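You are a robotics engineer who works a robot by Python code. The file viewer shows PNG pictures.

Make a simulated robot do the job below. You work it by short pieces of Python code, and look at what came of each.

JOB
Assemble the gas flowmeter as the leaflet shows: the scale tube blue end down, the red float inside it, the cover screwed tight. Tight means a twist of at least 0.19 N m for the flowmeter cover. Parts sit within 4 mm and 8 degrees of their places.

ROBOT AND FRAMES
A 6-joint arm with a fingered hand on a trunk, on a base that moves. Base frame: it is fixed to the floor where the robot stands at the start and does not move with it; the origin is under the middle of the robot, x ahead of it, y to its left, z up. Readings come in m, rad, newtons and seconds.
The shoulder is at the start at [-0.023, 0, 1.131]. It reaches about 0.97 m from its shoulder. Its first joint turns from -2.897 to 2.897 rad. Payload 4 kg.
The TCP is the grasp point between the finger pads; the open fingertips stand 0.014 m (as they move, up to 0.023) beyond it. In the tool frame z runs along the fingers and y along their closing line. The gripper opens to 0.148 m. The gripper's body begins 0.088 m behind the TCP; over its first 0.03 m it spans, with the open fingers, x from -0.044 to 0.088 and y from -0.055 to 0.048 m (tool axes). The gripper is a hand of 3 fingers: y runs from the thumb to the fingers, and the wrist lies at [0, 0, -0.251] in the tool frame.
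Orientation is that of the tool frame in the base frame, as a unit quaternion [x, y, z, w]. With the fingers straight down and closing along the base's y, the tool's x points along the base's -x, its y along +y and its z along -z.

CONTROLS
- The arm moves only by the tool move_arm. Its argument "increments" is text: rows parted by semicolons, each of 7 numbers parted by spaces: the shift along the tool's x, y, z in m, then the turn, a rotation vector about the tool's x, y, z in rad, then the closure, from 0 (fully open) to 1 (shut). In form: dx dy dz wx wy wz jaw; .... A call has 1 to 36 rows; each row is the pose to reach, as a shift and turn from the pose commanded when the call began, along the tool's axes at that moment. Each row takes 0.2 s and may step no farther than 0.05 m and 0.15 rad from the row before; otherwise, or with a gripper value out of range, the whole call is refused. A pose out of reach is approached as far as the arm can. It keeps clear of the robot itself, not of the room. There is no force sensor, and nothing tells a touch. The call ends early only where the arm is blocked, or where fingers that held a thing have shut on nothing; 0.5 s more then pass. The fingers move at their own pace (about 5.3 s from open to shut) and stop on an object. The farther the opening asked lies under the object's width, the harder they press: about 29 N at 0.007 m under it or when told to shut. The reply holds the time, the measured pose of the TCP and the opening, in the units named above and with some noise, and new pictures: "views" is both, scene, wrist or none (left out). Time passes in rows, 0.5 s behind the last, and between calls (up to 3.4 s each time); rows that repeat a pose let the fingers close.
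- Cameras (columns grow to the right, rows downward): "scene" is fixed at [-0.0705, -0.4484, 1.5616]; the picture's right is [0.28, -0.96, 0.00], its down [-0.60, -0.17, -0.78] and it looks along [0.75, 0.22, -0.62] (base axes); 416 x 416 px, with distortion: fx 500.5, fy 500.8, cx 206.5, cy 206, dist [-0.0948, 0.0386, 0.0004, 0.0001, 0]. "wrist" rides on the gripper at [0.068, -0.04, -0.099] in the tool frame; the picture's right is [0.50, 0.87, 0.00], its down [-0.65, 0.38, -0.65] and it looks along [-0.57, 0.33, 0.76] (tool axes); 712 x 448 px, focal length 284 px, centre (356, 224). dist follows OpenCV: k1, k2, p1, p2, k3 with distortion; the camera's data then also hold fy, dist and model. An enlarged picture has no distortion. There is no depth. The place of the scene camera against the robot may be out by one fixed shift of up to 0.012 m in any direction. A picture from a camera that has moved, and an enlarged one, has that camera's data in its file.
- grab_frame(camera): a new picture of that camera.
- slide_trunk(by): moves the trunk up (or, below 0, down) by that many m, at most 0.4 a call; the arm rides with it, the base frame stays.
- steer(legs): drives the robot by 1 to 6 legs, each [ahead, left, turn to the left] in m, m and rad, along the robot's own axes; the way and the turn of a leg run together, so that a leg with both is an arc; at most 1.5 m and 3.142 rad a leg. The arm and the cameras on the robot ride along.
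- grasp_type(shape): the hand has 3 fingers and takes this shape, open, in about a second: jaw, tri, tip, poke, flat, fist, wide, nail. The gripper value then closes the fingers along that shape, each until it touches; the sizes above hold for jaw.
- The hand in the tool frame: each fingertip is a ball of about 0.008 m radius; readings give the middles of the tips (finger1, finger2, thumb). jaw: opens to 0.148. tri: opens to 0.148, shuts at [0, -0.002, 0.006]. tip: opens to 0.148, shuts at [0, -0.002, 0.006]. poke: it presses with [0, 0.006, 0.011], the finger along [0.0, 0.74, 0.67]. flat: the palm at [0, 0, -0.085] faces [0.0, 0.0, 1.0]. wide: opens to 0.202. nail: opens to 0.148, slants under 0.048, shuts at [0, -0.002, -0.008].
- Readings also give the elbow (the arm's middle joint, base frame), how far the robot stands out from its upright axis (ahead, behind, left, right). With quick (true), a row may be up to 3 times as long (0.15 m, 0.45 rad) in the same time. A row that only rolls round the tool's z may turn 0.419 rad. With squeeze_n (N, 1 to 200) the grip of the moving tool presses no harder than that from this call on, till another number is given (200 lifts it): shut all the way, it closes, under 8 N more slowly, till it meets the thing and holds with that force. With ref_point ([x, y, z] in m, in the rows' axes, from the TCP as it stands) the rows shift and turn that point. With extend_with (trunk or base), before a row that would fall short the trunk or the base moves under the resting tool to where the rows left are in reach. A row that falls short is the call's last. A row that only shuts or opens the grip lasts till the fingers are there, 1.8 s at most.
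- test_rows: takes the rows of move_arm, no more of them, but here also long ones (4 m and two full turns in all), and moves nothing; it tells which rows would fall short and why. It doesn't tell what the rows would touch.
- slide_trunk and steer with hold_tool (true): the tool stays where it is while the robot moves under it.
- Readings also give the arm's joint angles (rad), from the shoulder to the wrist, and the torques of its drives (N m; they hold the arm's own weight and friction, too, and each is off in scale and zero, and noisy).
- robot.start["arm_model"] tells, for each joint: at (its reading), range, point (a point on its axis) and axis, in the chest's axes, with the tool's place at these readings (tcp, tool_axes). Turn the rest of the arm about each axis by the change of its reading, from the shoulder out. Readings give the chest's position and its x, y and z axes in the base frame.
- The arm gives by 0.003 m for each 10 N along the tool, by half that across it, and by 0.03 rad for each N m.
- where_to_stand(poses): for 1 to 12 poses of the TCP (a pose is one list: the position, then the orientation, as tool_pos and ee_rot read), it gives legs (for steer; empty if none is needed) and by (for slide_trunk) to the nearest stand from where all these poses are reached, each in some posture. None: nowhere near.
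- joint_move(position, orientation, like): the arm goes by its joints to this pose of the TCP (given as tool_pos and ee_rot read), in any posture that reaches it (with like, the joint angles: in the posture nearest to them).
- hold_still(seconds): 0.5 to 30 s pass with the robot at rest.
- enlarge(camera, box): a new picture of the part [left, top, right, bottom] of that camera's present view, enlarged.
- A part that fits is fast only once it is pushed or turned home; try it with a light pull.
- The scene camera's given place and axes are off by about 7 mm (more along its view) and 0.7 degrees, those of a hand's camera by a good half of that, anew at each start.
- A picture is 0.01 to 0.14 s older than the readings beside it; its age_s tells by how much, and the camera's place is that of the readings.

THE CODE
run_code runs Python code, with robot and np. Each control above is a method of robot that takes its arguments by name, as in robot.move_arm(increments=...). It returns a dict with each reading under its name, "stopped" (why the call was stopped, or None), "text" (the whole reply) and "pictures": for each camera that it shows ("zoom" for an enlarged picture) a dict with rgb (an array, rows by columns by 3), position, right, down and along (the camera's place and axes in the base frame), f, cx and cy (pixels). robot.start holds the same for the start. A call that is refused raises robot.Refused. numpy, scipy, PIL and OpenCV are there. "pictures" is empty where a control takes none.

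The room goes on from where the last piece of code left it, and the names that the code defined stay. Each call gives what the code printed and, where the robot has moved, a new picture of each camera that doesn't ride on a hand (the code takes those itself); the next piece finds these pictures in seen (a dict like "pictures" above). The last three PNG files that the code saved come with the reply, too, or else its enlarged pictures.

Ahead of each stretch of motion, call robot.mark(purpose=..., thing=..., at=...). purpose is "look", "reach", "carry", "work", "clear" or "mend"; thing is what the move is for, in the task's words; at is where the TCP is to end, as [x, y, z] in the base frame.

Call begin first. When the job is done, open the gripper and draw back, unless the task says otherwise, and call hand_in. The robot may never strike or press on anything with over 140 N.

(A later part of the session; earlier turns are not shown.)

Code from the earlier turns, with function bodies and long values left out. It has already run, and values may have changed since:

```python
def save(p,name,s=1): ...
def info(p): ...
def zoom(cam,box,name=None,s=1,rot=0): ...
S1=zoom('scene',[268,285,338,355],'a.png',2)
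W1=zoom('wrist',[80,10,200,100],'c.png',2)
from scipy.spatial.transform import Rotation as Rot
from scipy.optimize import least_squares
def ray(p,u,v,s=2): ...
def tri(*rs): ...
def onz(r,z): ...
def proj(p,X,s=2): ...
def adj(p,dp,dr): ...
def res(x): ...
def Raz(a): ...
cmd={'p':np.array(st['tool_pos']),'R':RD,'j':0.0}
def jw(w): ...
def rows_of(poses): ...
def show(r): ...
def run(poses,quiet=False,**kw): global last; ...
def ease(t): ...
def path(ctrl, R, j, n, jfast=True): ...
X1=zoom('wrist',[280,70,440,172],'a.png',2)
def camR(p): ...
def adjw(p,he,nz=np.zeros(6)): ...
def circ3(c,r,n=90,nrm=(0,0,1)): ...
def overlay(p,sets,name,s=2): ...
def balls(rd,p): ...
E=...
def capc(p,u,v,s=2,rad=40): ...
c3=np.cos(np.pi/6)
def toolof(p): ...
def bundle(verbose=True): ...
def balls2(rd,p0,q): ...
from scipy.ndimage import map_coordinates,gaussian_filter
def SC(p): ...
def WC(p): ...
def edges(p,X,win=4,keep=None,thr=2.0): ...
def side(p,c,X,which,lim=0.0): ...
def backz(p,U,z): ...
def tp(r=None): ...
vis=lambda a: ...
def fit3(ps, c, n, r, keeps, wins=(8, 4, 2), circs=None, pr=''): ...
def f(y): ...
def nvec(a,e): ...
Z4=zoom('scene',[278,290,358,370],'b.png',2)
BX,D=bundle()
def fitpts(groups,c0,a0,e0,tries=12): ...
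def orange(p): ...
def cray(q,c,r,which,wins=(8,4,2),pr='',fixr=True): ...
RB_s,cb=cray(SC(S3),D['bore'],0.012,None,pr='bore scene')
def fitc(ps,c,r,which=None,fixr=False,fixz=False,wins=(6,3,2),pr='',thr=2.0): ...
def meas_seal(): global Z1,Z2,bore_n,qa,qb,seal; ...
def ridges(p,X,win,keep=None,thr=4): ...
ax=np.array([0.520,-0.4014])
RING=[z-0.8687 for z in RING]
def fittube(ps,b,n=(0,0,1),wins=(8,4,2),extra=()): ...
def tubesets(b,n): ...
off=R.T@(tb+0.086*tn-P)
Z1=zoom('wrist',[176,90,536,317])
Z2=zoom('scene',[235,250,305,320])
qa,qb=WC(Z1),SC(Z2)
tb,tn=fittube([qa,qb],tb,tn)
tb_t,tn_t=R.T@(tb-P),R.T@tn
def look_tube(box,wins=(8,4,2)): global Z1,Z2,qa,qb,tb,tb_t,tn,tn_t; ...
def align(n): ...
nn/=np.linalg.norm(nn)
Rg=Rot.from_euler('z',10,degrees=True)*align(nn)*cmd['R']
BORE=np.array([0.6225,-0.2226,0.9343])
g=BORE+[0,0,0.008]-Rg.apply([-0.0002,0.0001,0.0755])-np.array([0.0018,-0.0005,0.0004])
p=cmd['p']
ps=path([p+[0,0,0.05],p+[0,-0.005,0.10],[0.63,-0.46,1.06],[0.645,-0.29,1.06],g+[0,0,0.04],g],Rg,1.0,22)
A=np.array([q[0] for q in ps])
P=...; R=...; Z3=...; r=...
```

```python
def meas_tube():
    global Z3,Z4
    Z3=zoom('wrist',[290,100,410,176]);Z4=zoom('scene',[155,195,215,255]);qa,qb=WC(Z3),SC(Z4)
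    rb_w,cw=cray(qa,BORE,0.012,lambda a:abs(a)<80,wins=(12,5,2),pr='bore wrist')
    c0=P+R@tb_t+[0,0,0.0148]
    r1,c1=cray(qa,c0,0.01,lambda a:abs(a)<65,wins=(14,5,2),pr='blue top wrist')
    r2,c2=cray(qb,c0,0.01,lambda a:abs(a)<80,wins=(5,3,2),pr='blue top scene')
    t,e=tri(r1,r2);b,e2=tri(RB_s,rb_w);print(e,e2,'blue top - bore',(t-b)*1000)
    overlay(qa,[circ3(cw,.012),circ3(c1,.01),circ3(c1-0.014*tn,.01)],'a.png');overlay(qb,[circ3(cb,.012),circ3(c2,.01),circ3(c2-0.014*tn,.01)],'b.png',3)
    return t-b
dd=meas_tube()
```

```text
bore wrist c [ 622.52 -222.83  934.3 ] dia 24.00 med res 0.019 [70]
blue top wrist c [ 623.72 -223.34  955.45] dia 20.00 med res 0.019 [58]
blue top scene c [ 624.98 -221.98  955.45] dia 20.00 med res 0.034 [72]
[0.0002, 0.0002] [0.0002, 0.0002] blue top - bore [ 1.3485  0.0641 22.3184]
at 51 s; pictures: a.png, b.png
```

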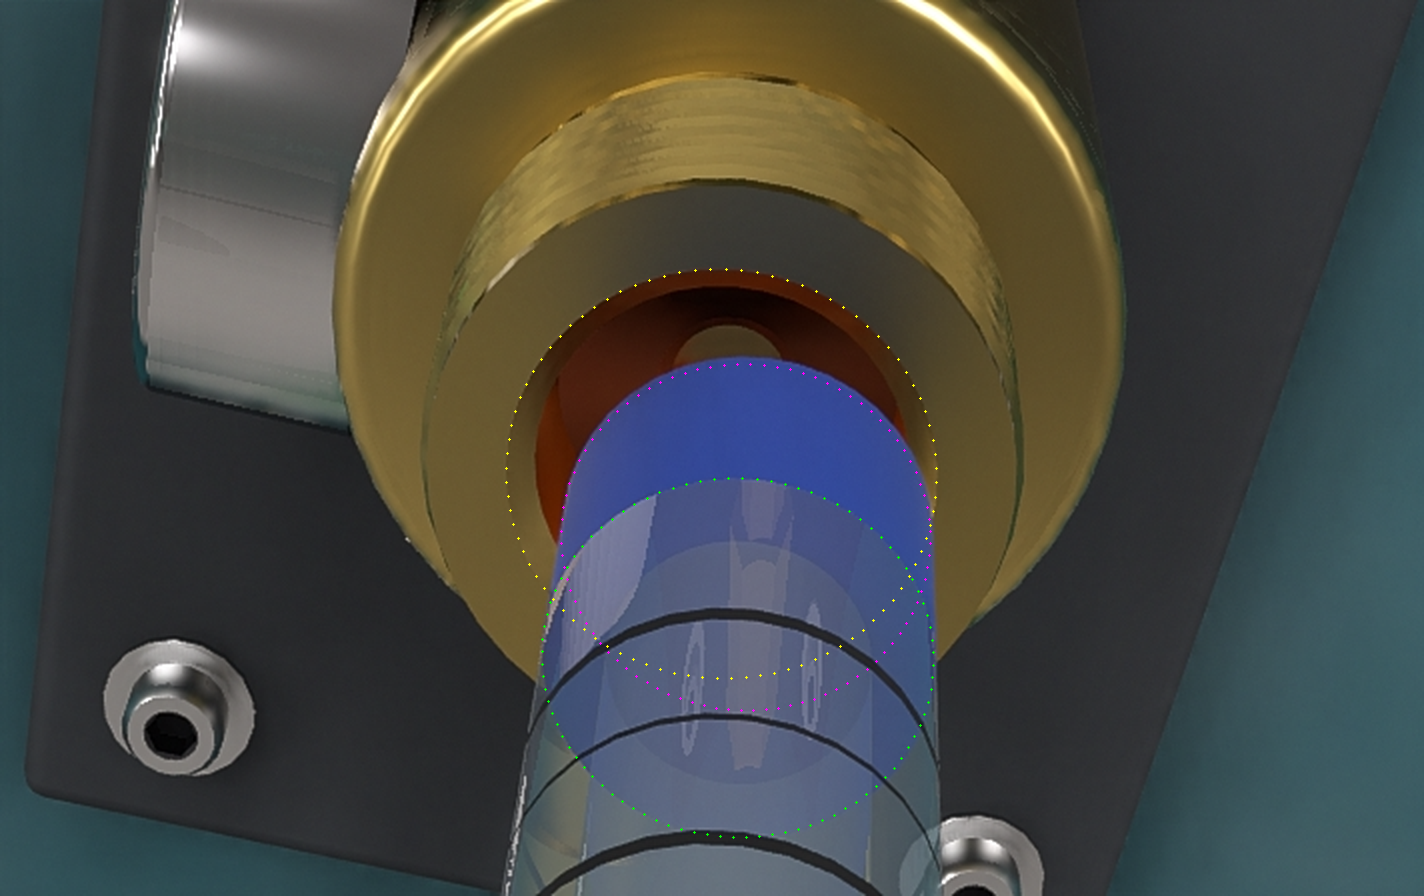

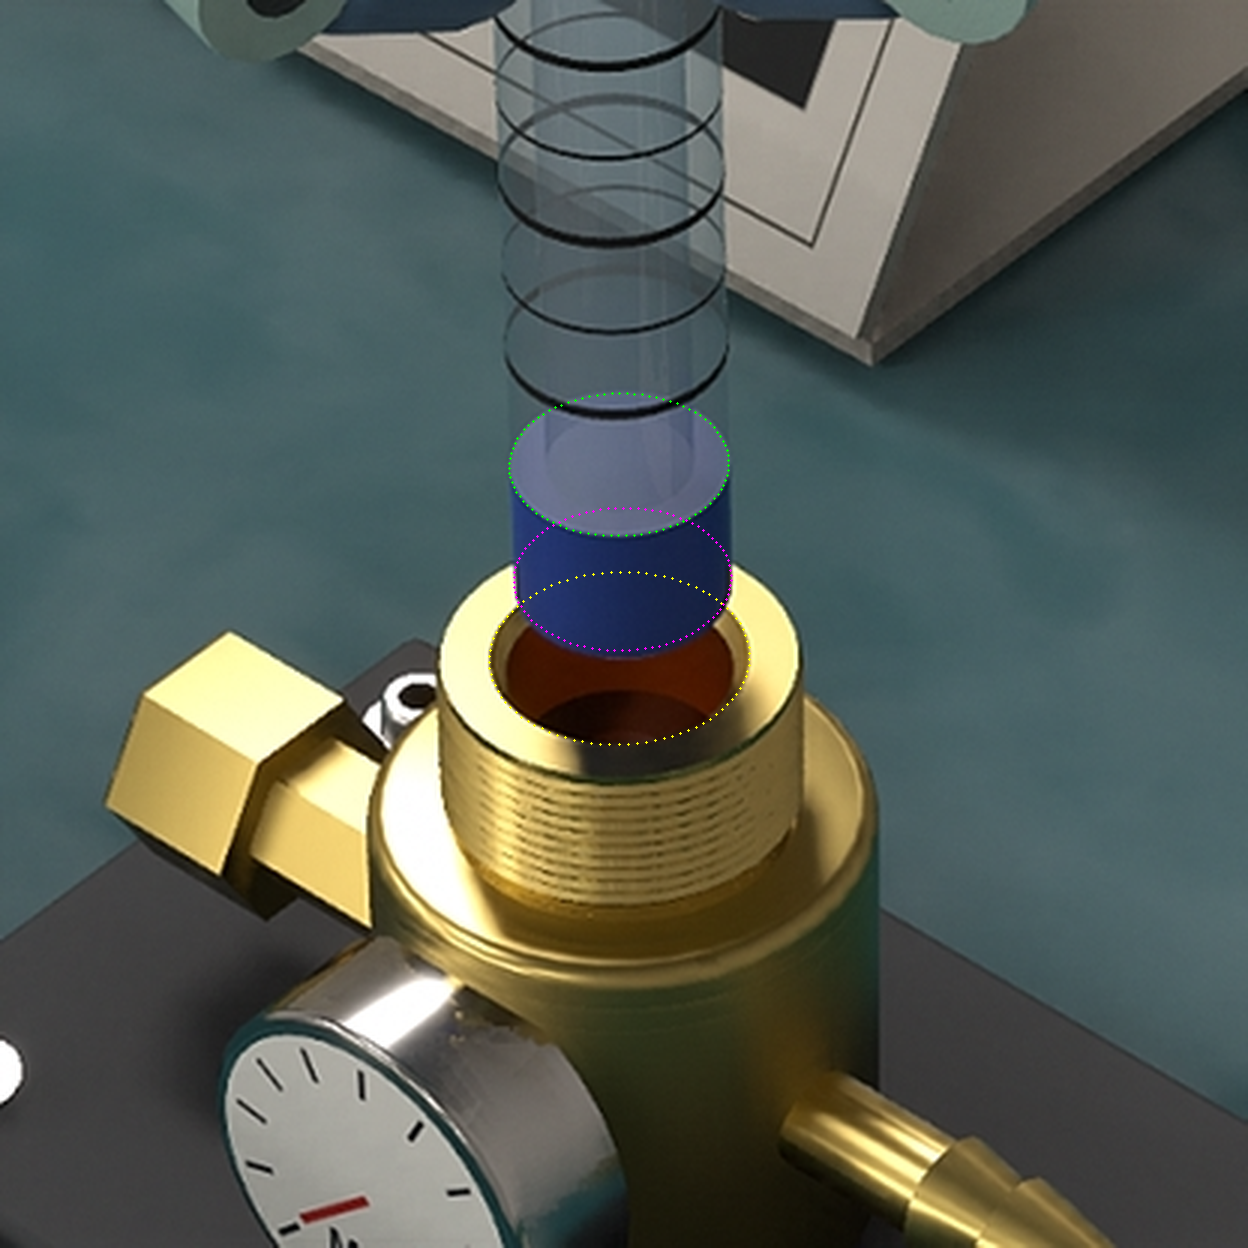

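```python
Rg=Rot.from_rotvec([0,np.radians(0.55),0])*cmd['R']
p=cmd['p'];g=p+[-0.0008,0,-0.0212]
zs=[0.0008,0.002,0.004,0.0065,0.009,0.012,0.015,0.018,0.020,0.0212]
ps=[(np.array([*(p[:2]+(g-p)[:2]*min(1,(i+1)/2)),p[2]-z]),Rg,1.0) for i,z in enumerate(zs)]
r=run(ps,views='wrist');P,R,V=tp(r)
look_tube([145,170,225,250]);print('bottom - bore',(tb+[0,0,0.0007]-BORE)*1000)
Z4=zoom('scene',[155,195,215,255]);overlay(SC(Z4),[circ3(cb,.012),circ3(cb+[0,0,.002],.01)],'c.png',3)
```

```text
stopped None
clock 52.9
tool_pos [0.6224, -0.2228, 0.9984]
ee_rot [0.906, 0.423, -0.005, -0.006]
grip_width 0.0175
fingertips [[0.0129, 0.0066, -0.0095], [-0.0123, 0.0069, -0.0099], [0.0004, -0.0164, -0.0091]]
joint angles [0.332, 0.586, 0.0, 1.396, 0.051, 1.058, 0.342]
joint torques [2.57, -21.67, -0.92, -4.73, -0.1, 0.14, -0.03]
chest position [0.0375, -0.0403, 1.1341]
robot x, y, heading [0.0883, -0.0346, 0.002]
err mm [1.746 0.029 2.207] rot [-0.0059 -0.0048  0.001 ] None
tool [ 622.96 -222.77  998.01] off cmd [2.31 0.06 1.82] z axis [-0.0151  0.0104 -0.9998]
tube bottom [ 621.86 -221.67  921.16] top [ 621.97 -222.57 1021.16] tilt deg [ 0.0609 -0.5115] res 0.086 [25, 27, 30, 28, 21, 32, 32, 32]
in tool [ 0.0003 -0.0001  0.0769] [-0.0079 -0.0117 -0.9999]
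bottom - bore [ -0.6393   0.9268 -12.4381]
at 53 s; pictures: scene, a.png, b.png, c.png
```

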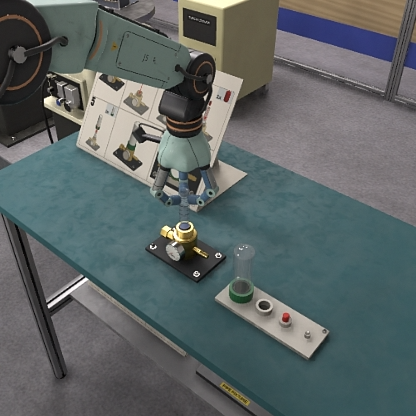

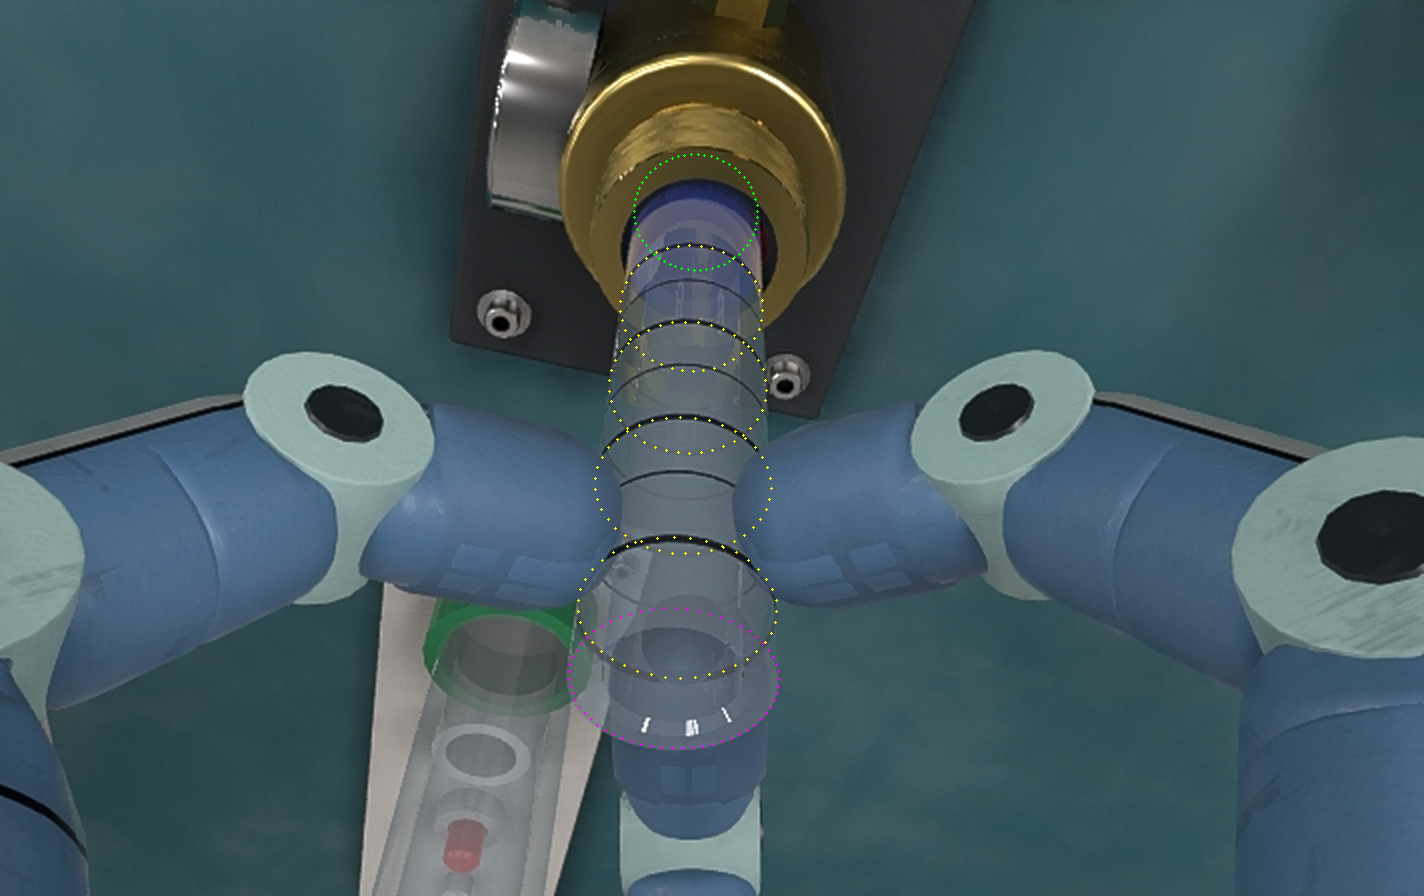

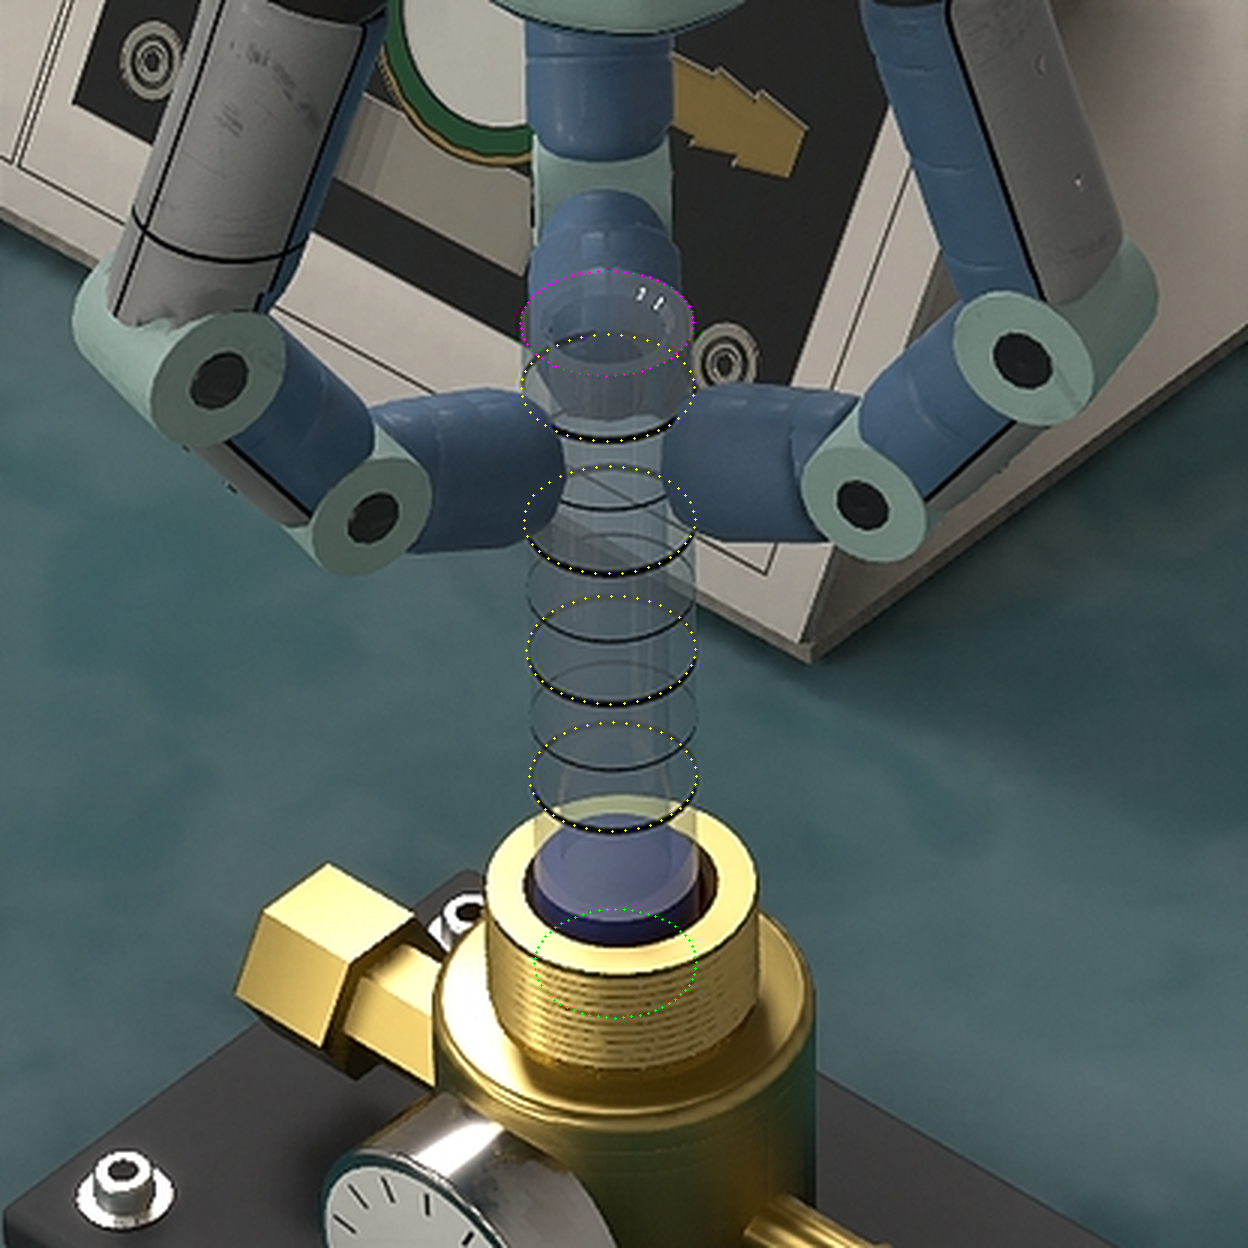

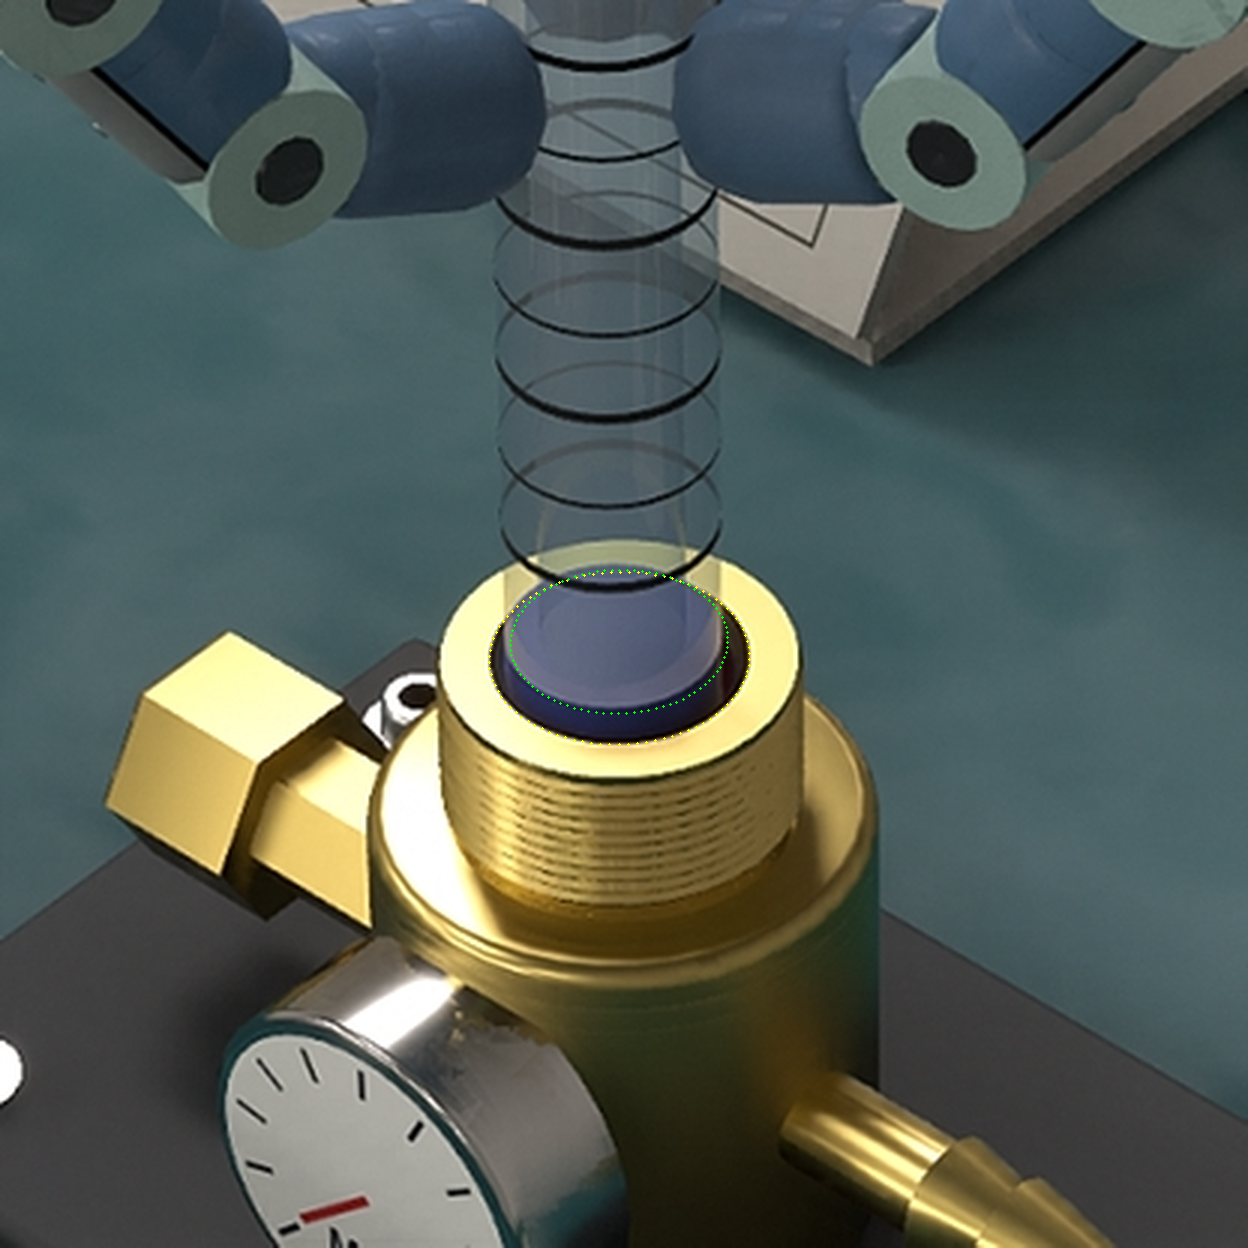

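```python
fh,fhr=fitc([SC(S1),WC(W1),WC(X1)],[*D['float'][:2],0.8787],0.011,'near',wins=(8,4,2),pr='float holder',thr=1)
def handpts(r_tip=0.026,nail=True):
    pts=[]
    ch=[(r_tip,-0.009),(r_tip+0.024,-0.014),(r_tip+0.042,-0.044),(0.04,-0.09)] if nail else [(r_tip,0.005),(r_tip+0.017,-0.012),(r_tip+0.027,-0.044),(0.04,-0.09)]
    for e in E.values():
        for (r0,z0),(r1,z1) in zip(ch,ch[1:]):
            for t in np.linspace(0,1,6):pts.append([*(e*(r0+(r1-r0)*t)+[0,0,z0+(z1-z0)*t]),0.009 if z0>-0.01 else 0.012])
    for rr in(0.06,0.075,0.09):pts.append([rr*c3,-rr*.5,-0.1,0.014])
    return np.array(pts)
def clear(ps,pts,xy,rad,top):
    out=[]
    for p,R,j in ps:
        X=p+R.apply(pts[:,:3]);h=np.linalg.norm(X[:,:2]-xy,axis=1)-rad;v=X[:,2]-top
        out.append((np.where((h>0)&(v>0),np.hypot(h,v),np.maximum(h,v))-pts[:,3]).min())
    return np.array(out)
COV=np.array([0.544,-0.3543])
p=cmd['p'];g=np.array([*D['float'][:2],0.8795])-[0.0015,-0.0003,0.0002]
ps=path([p+[0,0,0.06],p+[0,0,0.11],[0.55,-0.35,1.09],[0.49,-0.47,1.06],g+[0,0,0.13],g+[0,0,0.05],g],Raz(94),jw(0.034),28)
ps=[(a,b,jw(0.034) if i<12 else jw(0.022)) for i,(a,b,j) in enumerate(ps)]
c1=clear(ps,handpts(),COV,0.018,0.987);c2=clear(ps,handpts(0.0245),p[:2],0.01,1.022);print(c1.min(),c2[:10])
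if c1.min()>0.008 and c2.min()>0.003:
    robot.mark(purpose='clear',thing='scale tube',at=[0.6225,-0.2226,1.04])
    r=run([(p,cmd['R'],jw(0.034))],quiet=True);print(r['grip_width'])
    robot.mark(purpose='reach',thing='red float',at=[0.502,-0.4424,0.878])
    r=run(ps,views='wrist');P,R,V=tp(r)
    Z1=zoom('wrist',[256,170,456,296],'a.png',2);Z2=zoom('scene',[255,285,325,355],'b.png',3);Z4=zoom('scene',[145,170,225,250],'c.png',2)
    c,_=fitc([WC(Z1)],D['float'],0.0045,fixr=True,wins=(12,4,2),pr='float top',thr=1);print(R.T@(c-P))
```

```text
float holder c [ 501.64 -442.37  877.93] dia 22.02 med res 0.048 [77, 79, 39]
0.01740567896777738 [0.0053 0.0053 0.0053 0.006  0.0113 0.0198 0.0294 0.039  0.0487 0.0586]
err mm [ 1.346 -0.971  1.207] rot [-0.0031 -0.0013  0.001 ] None
0.034
stopped None
clock 59.9
tool_pos [0.5011, -0.4411, 0.8815]
ee_rot [0.85, 0.527, -0.002, -0.004]
grip_width 0.022
fingertips [[0.0174, 0.0103, -0.0084], [-0.0174, 0.0089, -0.0077], [0.0001, -0.019, -0.0079]]
joint angles [0.75, 0.791, 0.0, 1.438, 0.115, 0.831, -0.365]
joint torques [4.08, -25.62, -0.89, -5.32, -0.08, 0.07, -0.08]
chest position [0.0376, -0.0403, 1.134]
robot x, y, heading [0.0883, -0.0346, 0.002]
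err mm [0.6769 1.0035 2.2   ] rot [ 0.0047  0.0076 -0.007 ] None
tool [ 502.05 -441.33  880.18] off cmd [1.62 0.77 0.88] z axis [-0.0046  0.005  -1.    ]
float top c [ 501.92 -443.13  890.11] dia 9.00 med res 0.015 [148]
[-0.0016  0.0006 -0.0099]
at 60 s; pictures: scene, a.png, b.png, c.png
```

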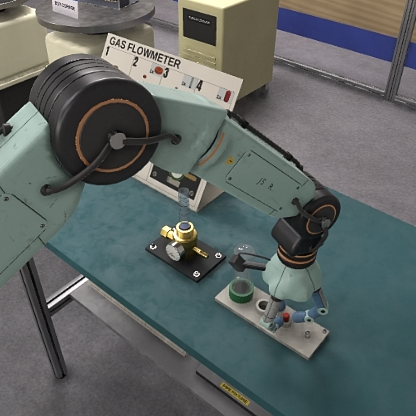

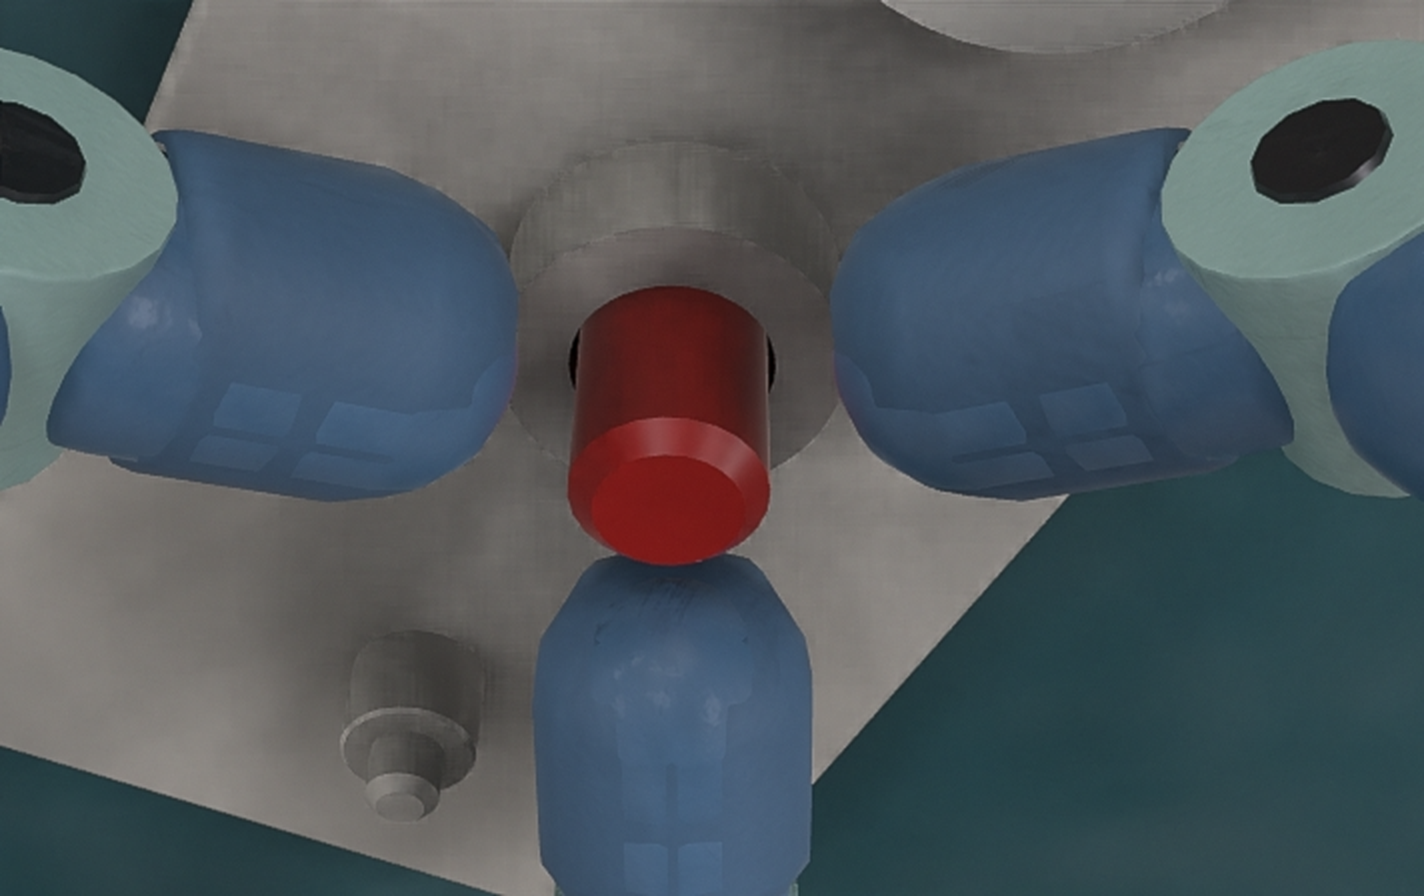

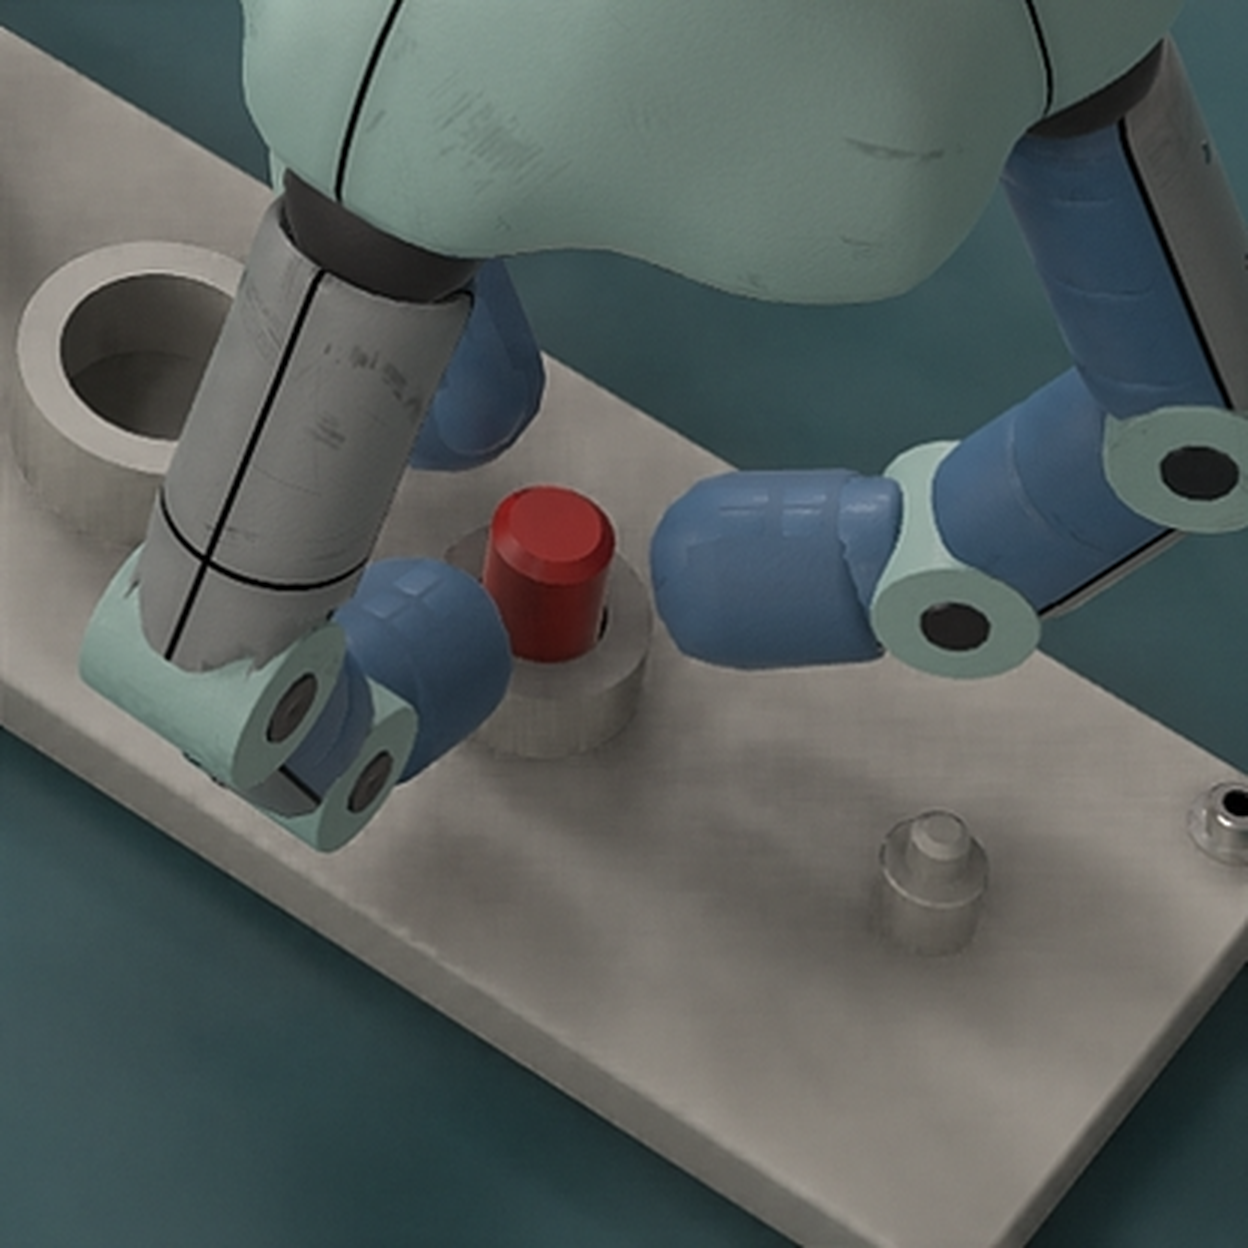

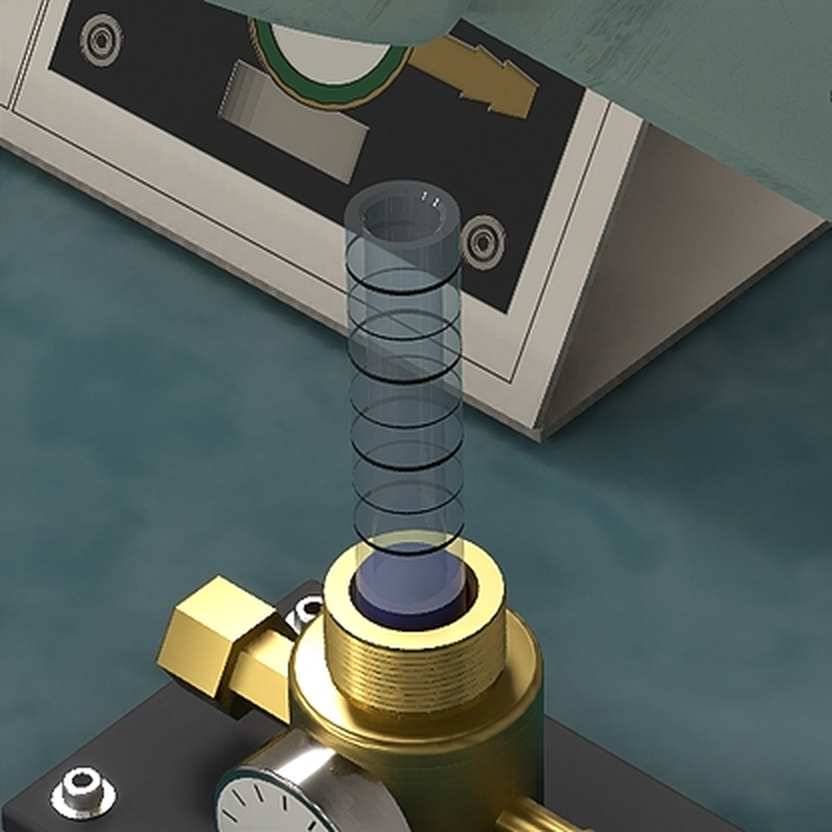

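```python
TUBE_S=zoom('scene',[155,175,215,235])
g=cmd['p']+cmd['R'].apply([-0.0014,0.0006,0.0038])
r=run(path([g],cmd['R'],cmd['j'],2)+[(g,cmd['R'],cmd['j']),(g,cmd['R'],1.0)],views='wrist',squeeze_n=5);P,R,V=tp(r)
Z1=zoom('wrist',[276,192,436,292],'a.png',2);Z2=zoom('scene',[260,292,315,347],'b.png',3)
c,_=fitc([WC(Z1)],P+R@[0,0,-0.0145],0.0045,fixr=True,wins=(14,6,2),pr='float top',thr=1);print(R.T@(c-P))
```

```text
stopped None
clock 61.4
tool_pos [0.5021, -0.4436, 0.8777]
ee_rot [0.85, 0.527, -0.001, -0.002]
grip_width 0.0148
fingertips [[0.0139, 0.0082, -0.0084], [-0.0129, 0.0074, -0.0075], [0.0001, -0.0154, -0.0069]]
joint angles [0.752, 0.801, 0.0, 1.431, 0.117, 0.826, -0.367]
joint torques [3.82, -24.74, -0.9, -5.29, -0.1, -0.03, -0.03]
chest position [0.0375, -0.0403, 1.134]
robot x, y, heading [0.0883, -0.0346, 0.002]
err mm [1.7514 0.0248 2.2   ] rot [ 0.0023  0.0038 -0.007 ] None
tool [ 501.61 -442.5   875.75] off cmd [1.27 1.13 0.25] z axis [-0.0056  0.0053 -1.    ]
float top c [ 501.49 -442.37  889.79] dia 9.00 med res 0.020 [160]
[ 0.0001 -0.0003 -0.014 ]
at 61 s; pictures: scene, a.png, b.png
```

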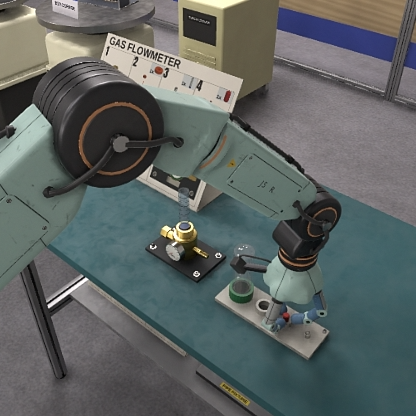

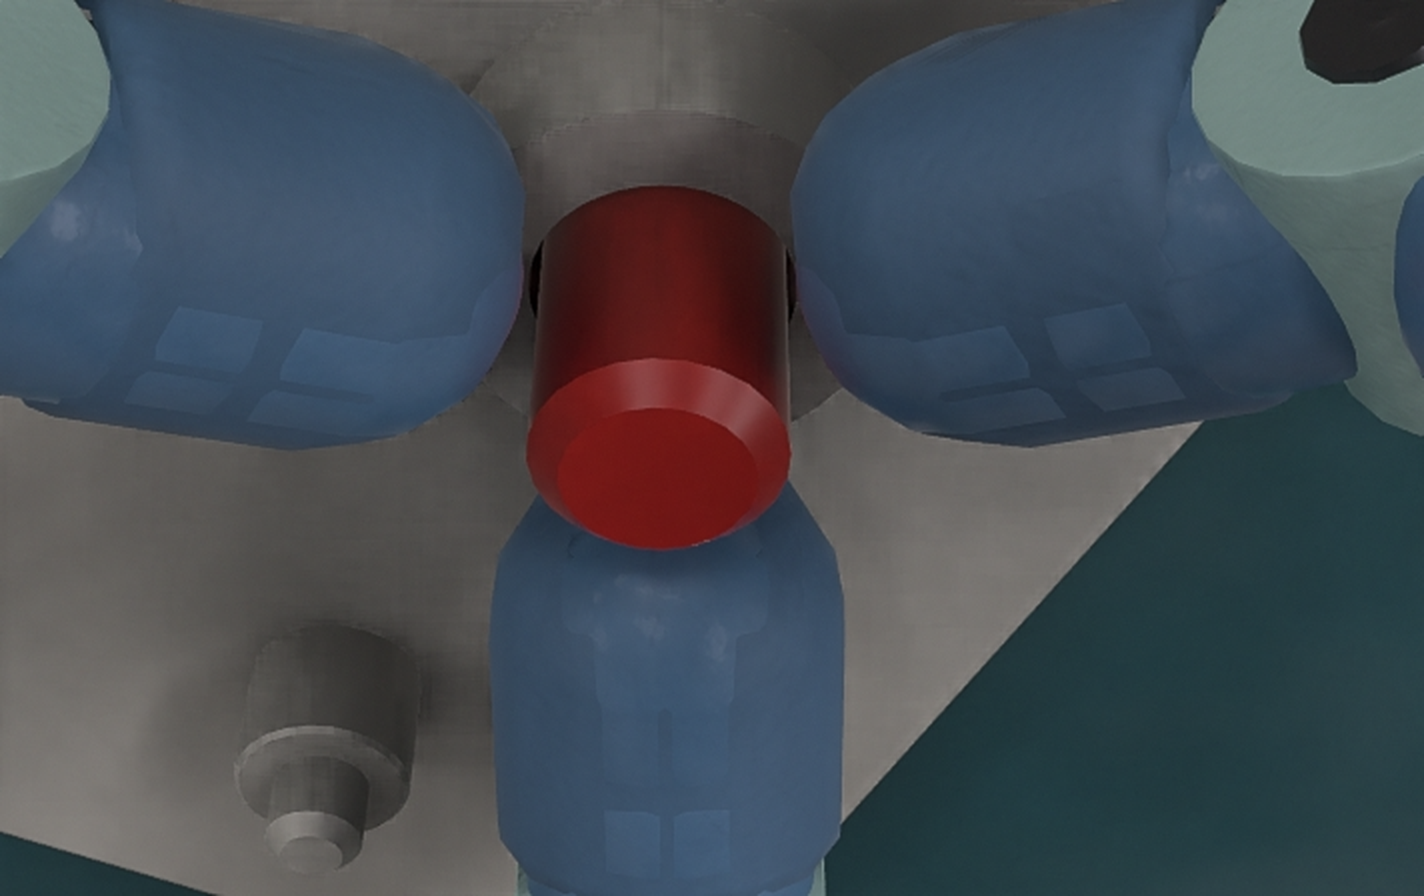

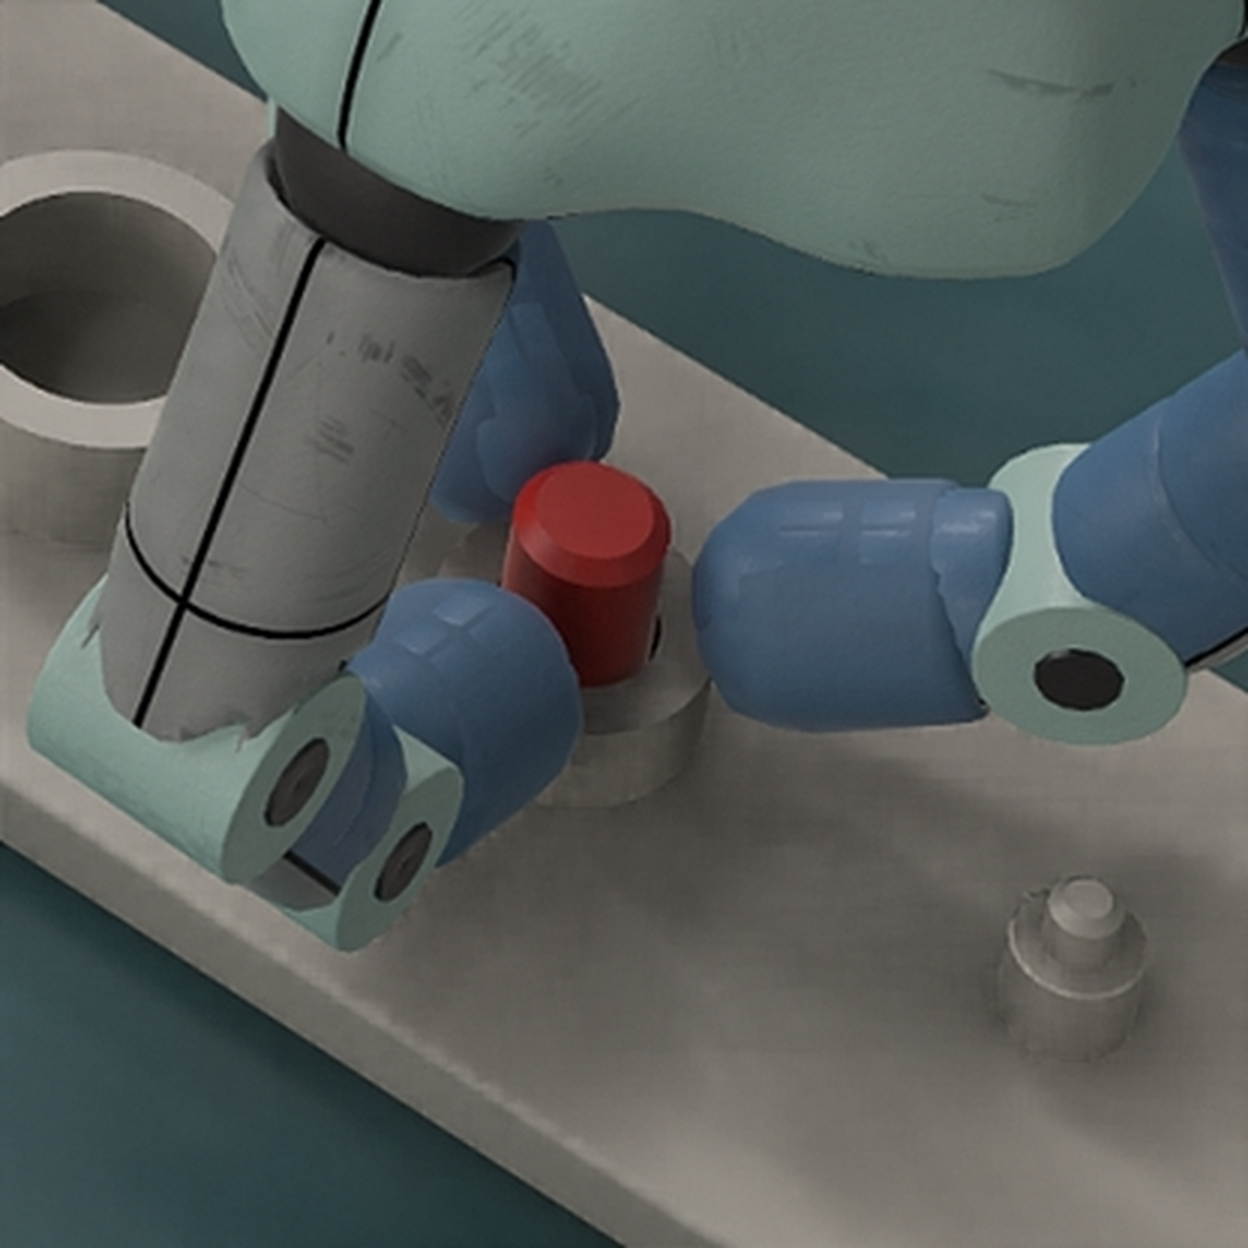

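```python
Z5=zoom('wrist',[276,192,436,292]);dif=np.abs(Z5['rgb'].astype(float)-Z1['rgb']).mean();print(dif)
robot.mark(purpose='mend',thing='red float',at=[0.502,-0.4424,0.878])
g=cmd['p']+[0,0,0.0018]
r=run([(cmd['p'],cmd['R'],jw(0.019)),(g,cmd['R'],jw(0.019)),(g,cmd['R'],jw(0.019)),(g,cmd['R'],1.0),(g,cmd['R'],1.0)],views='wrist');P,R,V=tp(r)
Z1=zoom('wrist',[276,192,436,292],'a.png',2);Z2=zoom('scene',[260,292,315,347],'b.png',3)
c,_=fitc([WC(Z1)],P+R@[0,0,-0.0127],0.0045,fixr=True,wins=(14,6,2),pr='float top',thr=1);print(R.T@(c-P))
```

```text
7.603365143459069
stopped None
clock 63.4
tool_pos [0.5023, -0.4433, 0.8773]
ee_rot [0.85, 0.527, -0.001, -0.002]
grip_width 0.0087
fingertips [[0.0102, 0.0058, -0.0081], [-0.0106, 0.0063, -0.0075], [-0.0006, -0.0117, -0.0083]]
joint angles [0.752, 0.798, 0.0, 1.431, 0.117, 0.827, -0.367]
joint torques [3.9, -25.26, -1.02, -5.17, -0.1, 0.15, -0.06]
chest position [0.0376, -0.0403, 1.134]
robot x, y, heading [0.0883, -0.0346, 0.002]
err mm [1.9514 0.3248 0.    ] rot [ 0.0023  0.0038 -0.007 ] None
tool [ 501.79 -443.37  876.91] off cmd [ 1.44  0.26 -0.39] z axis [-0.006   0.0046 -1.    ]
float top c [ 501.32 -424.23  908.93] dia 9.00 med res 0.038 [106]
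[ 0.017  -0.0091 -0.0319]
at 63 s; pictures: scene, a.png, b.png
```

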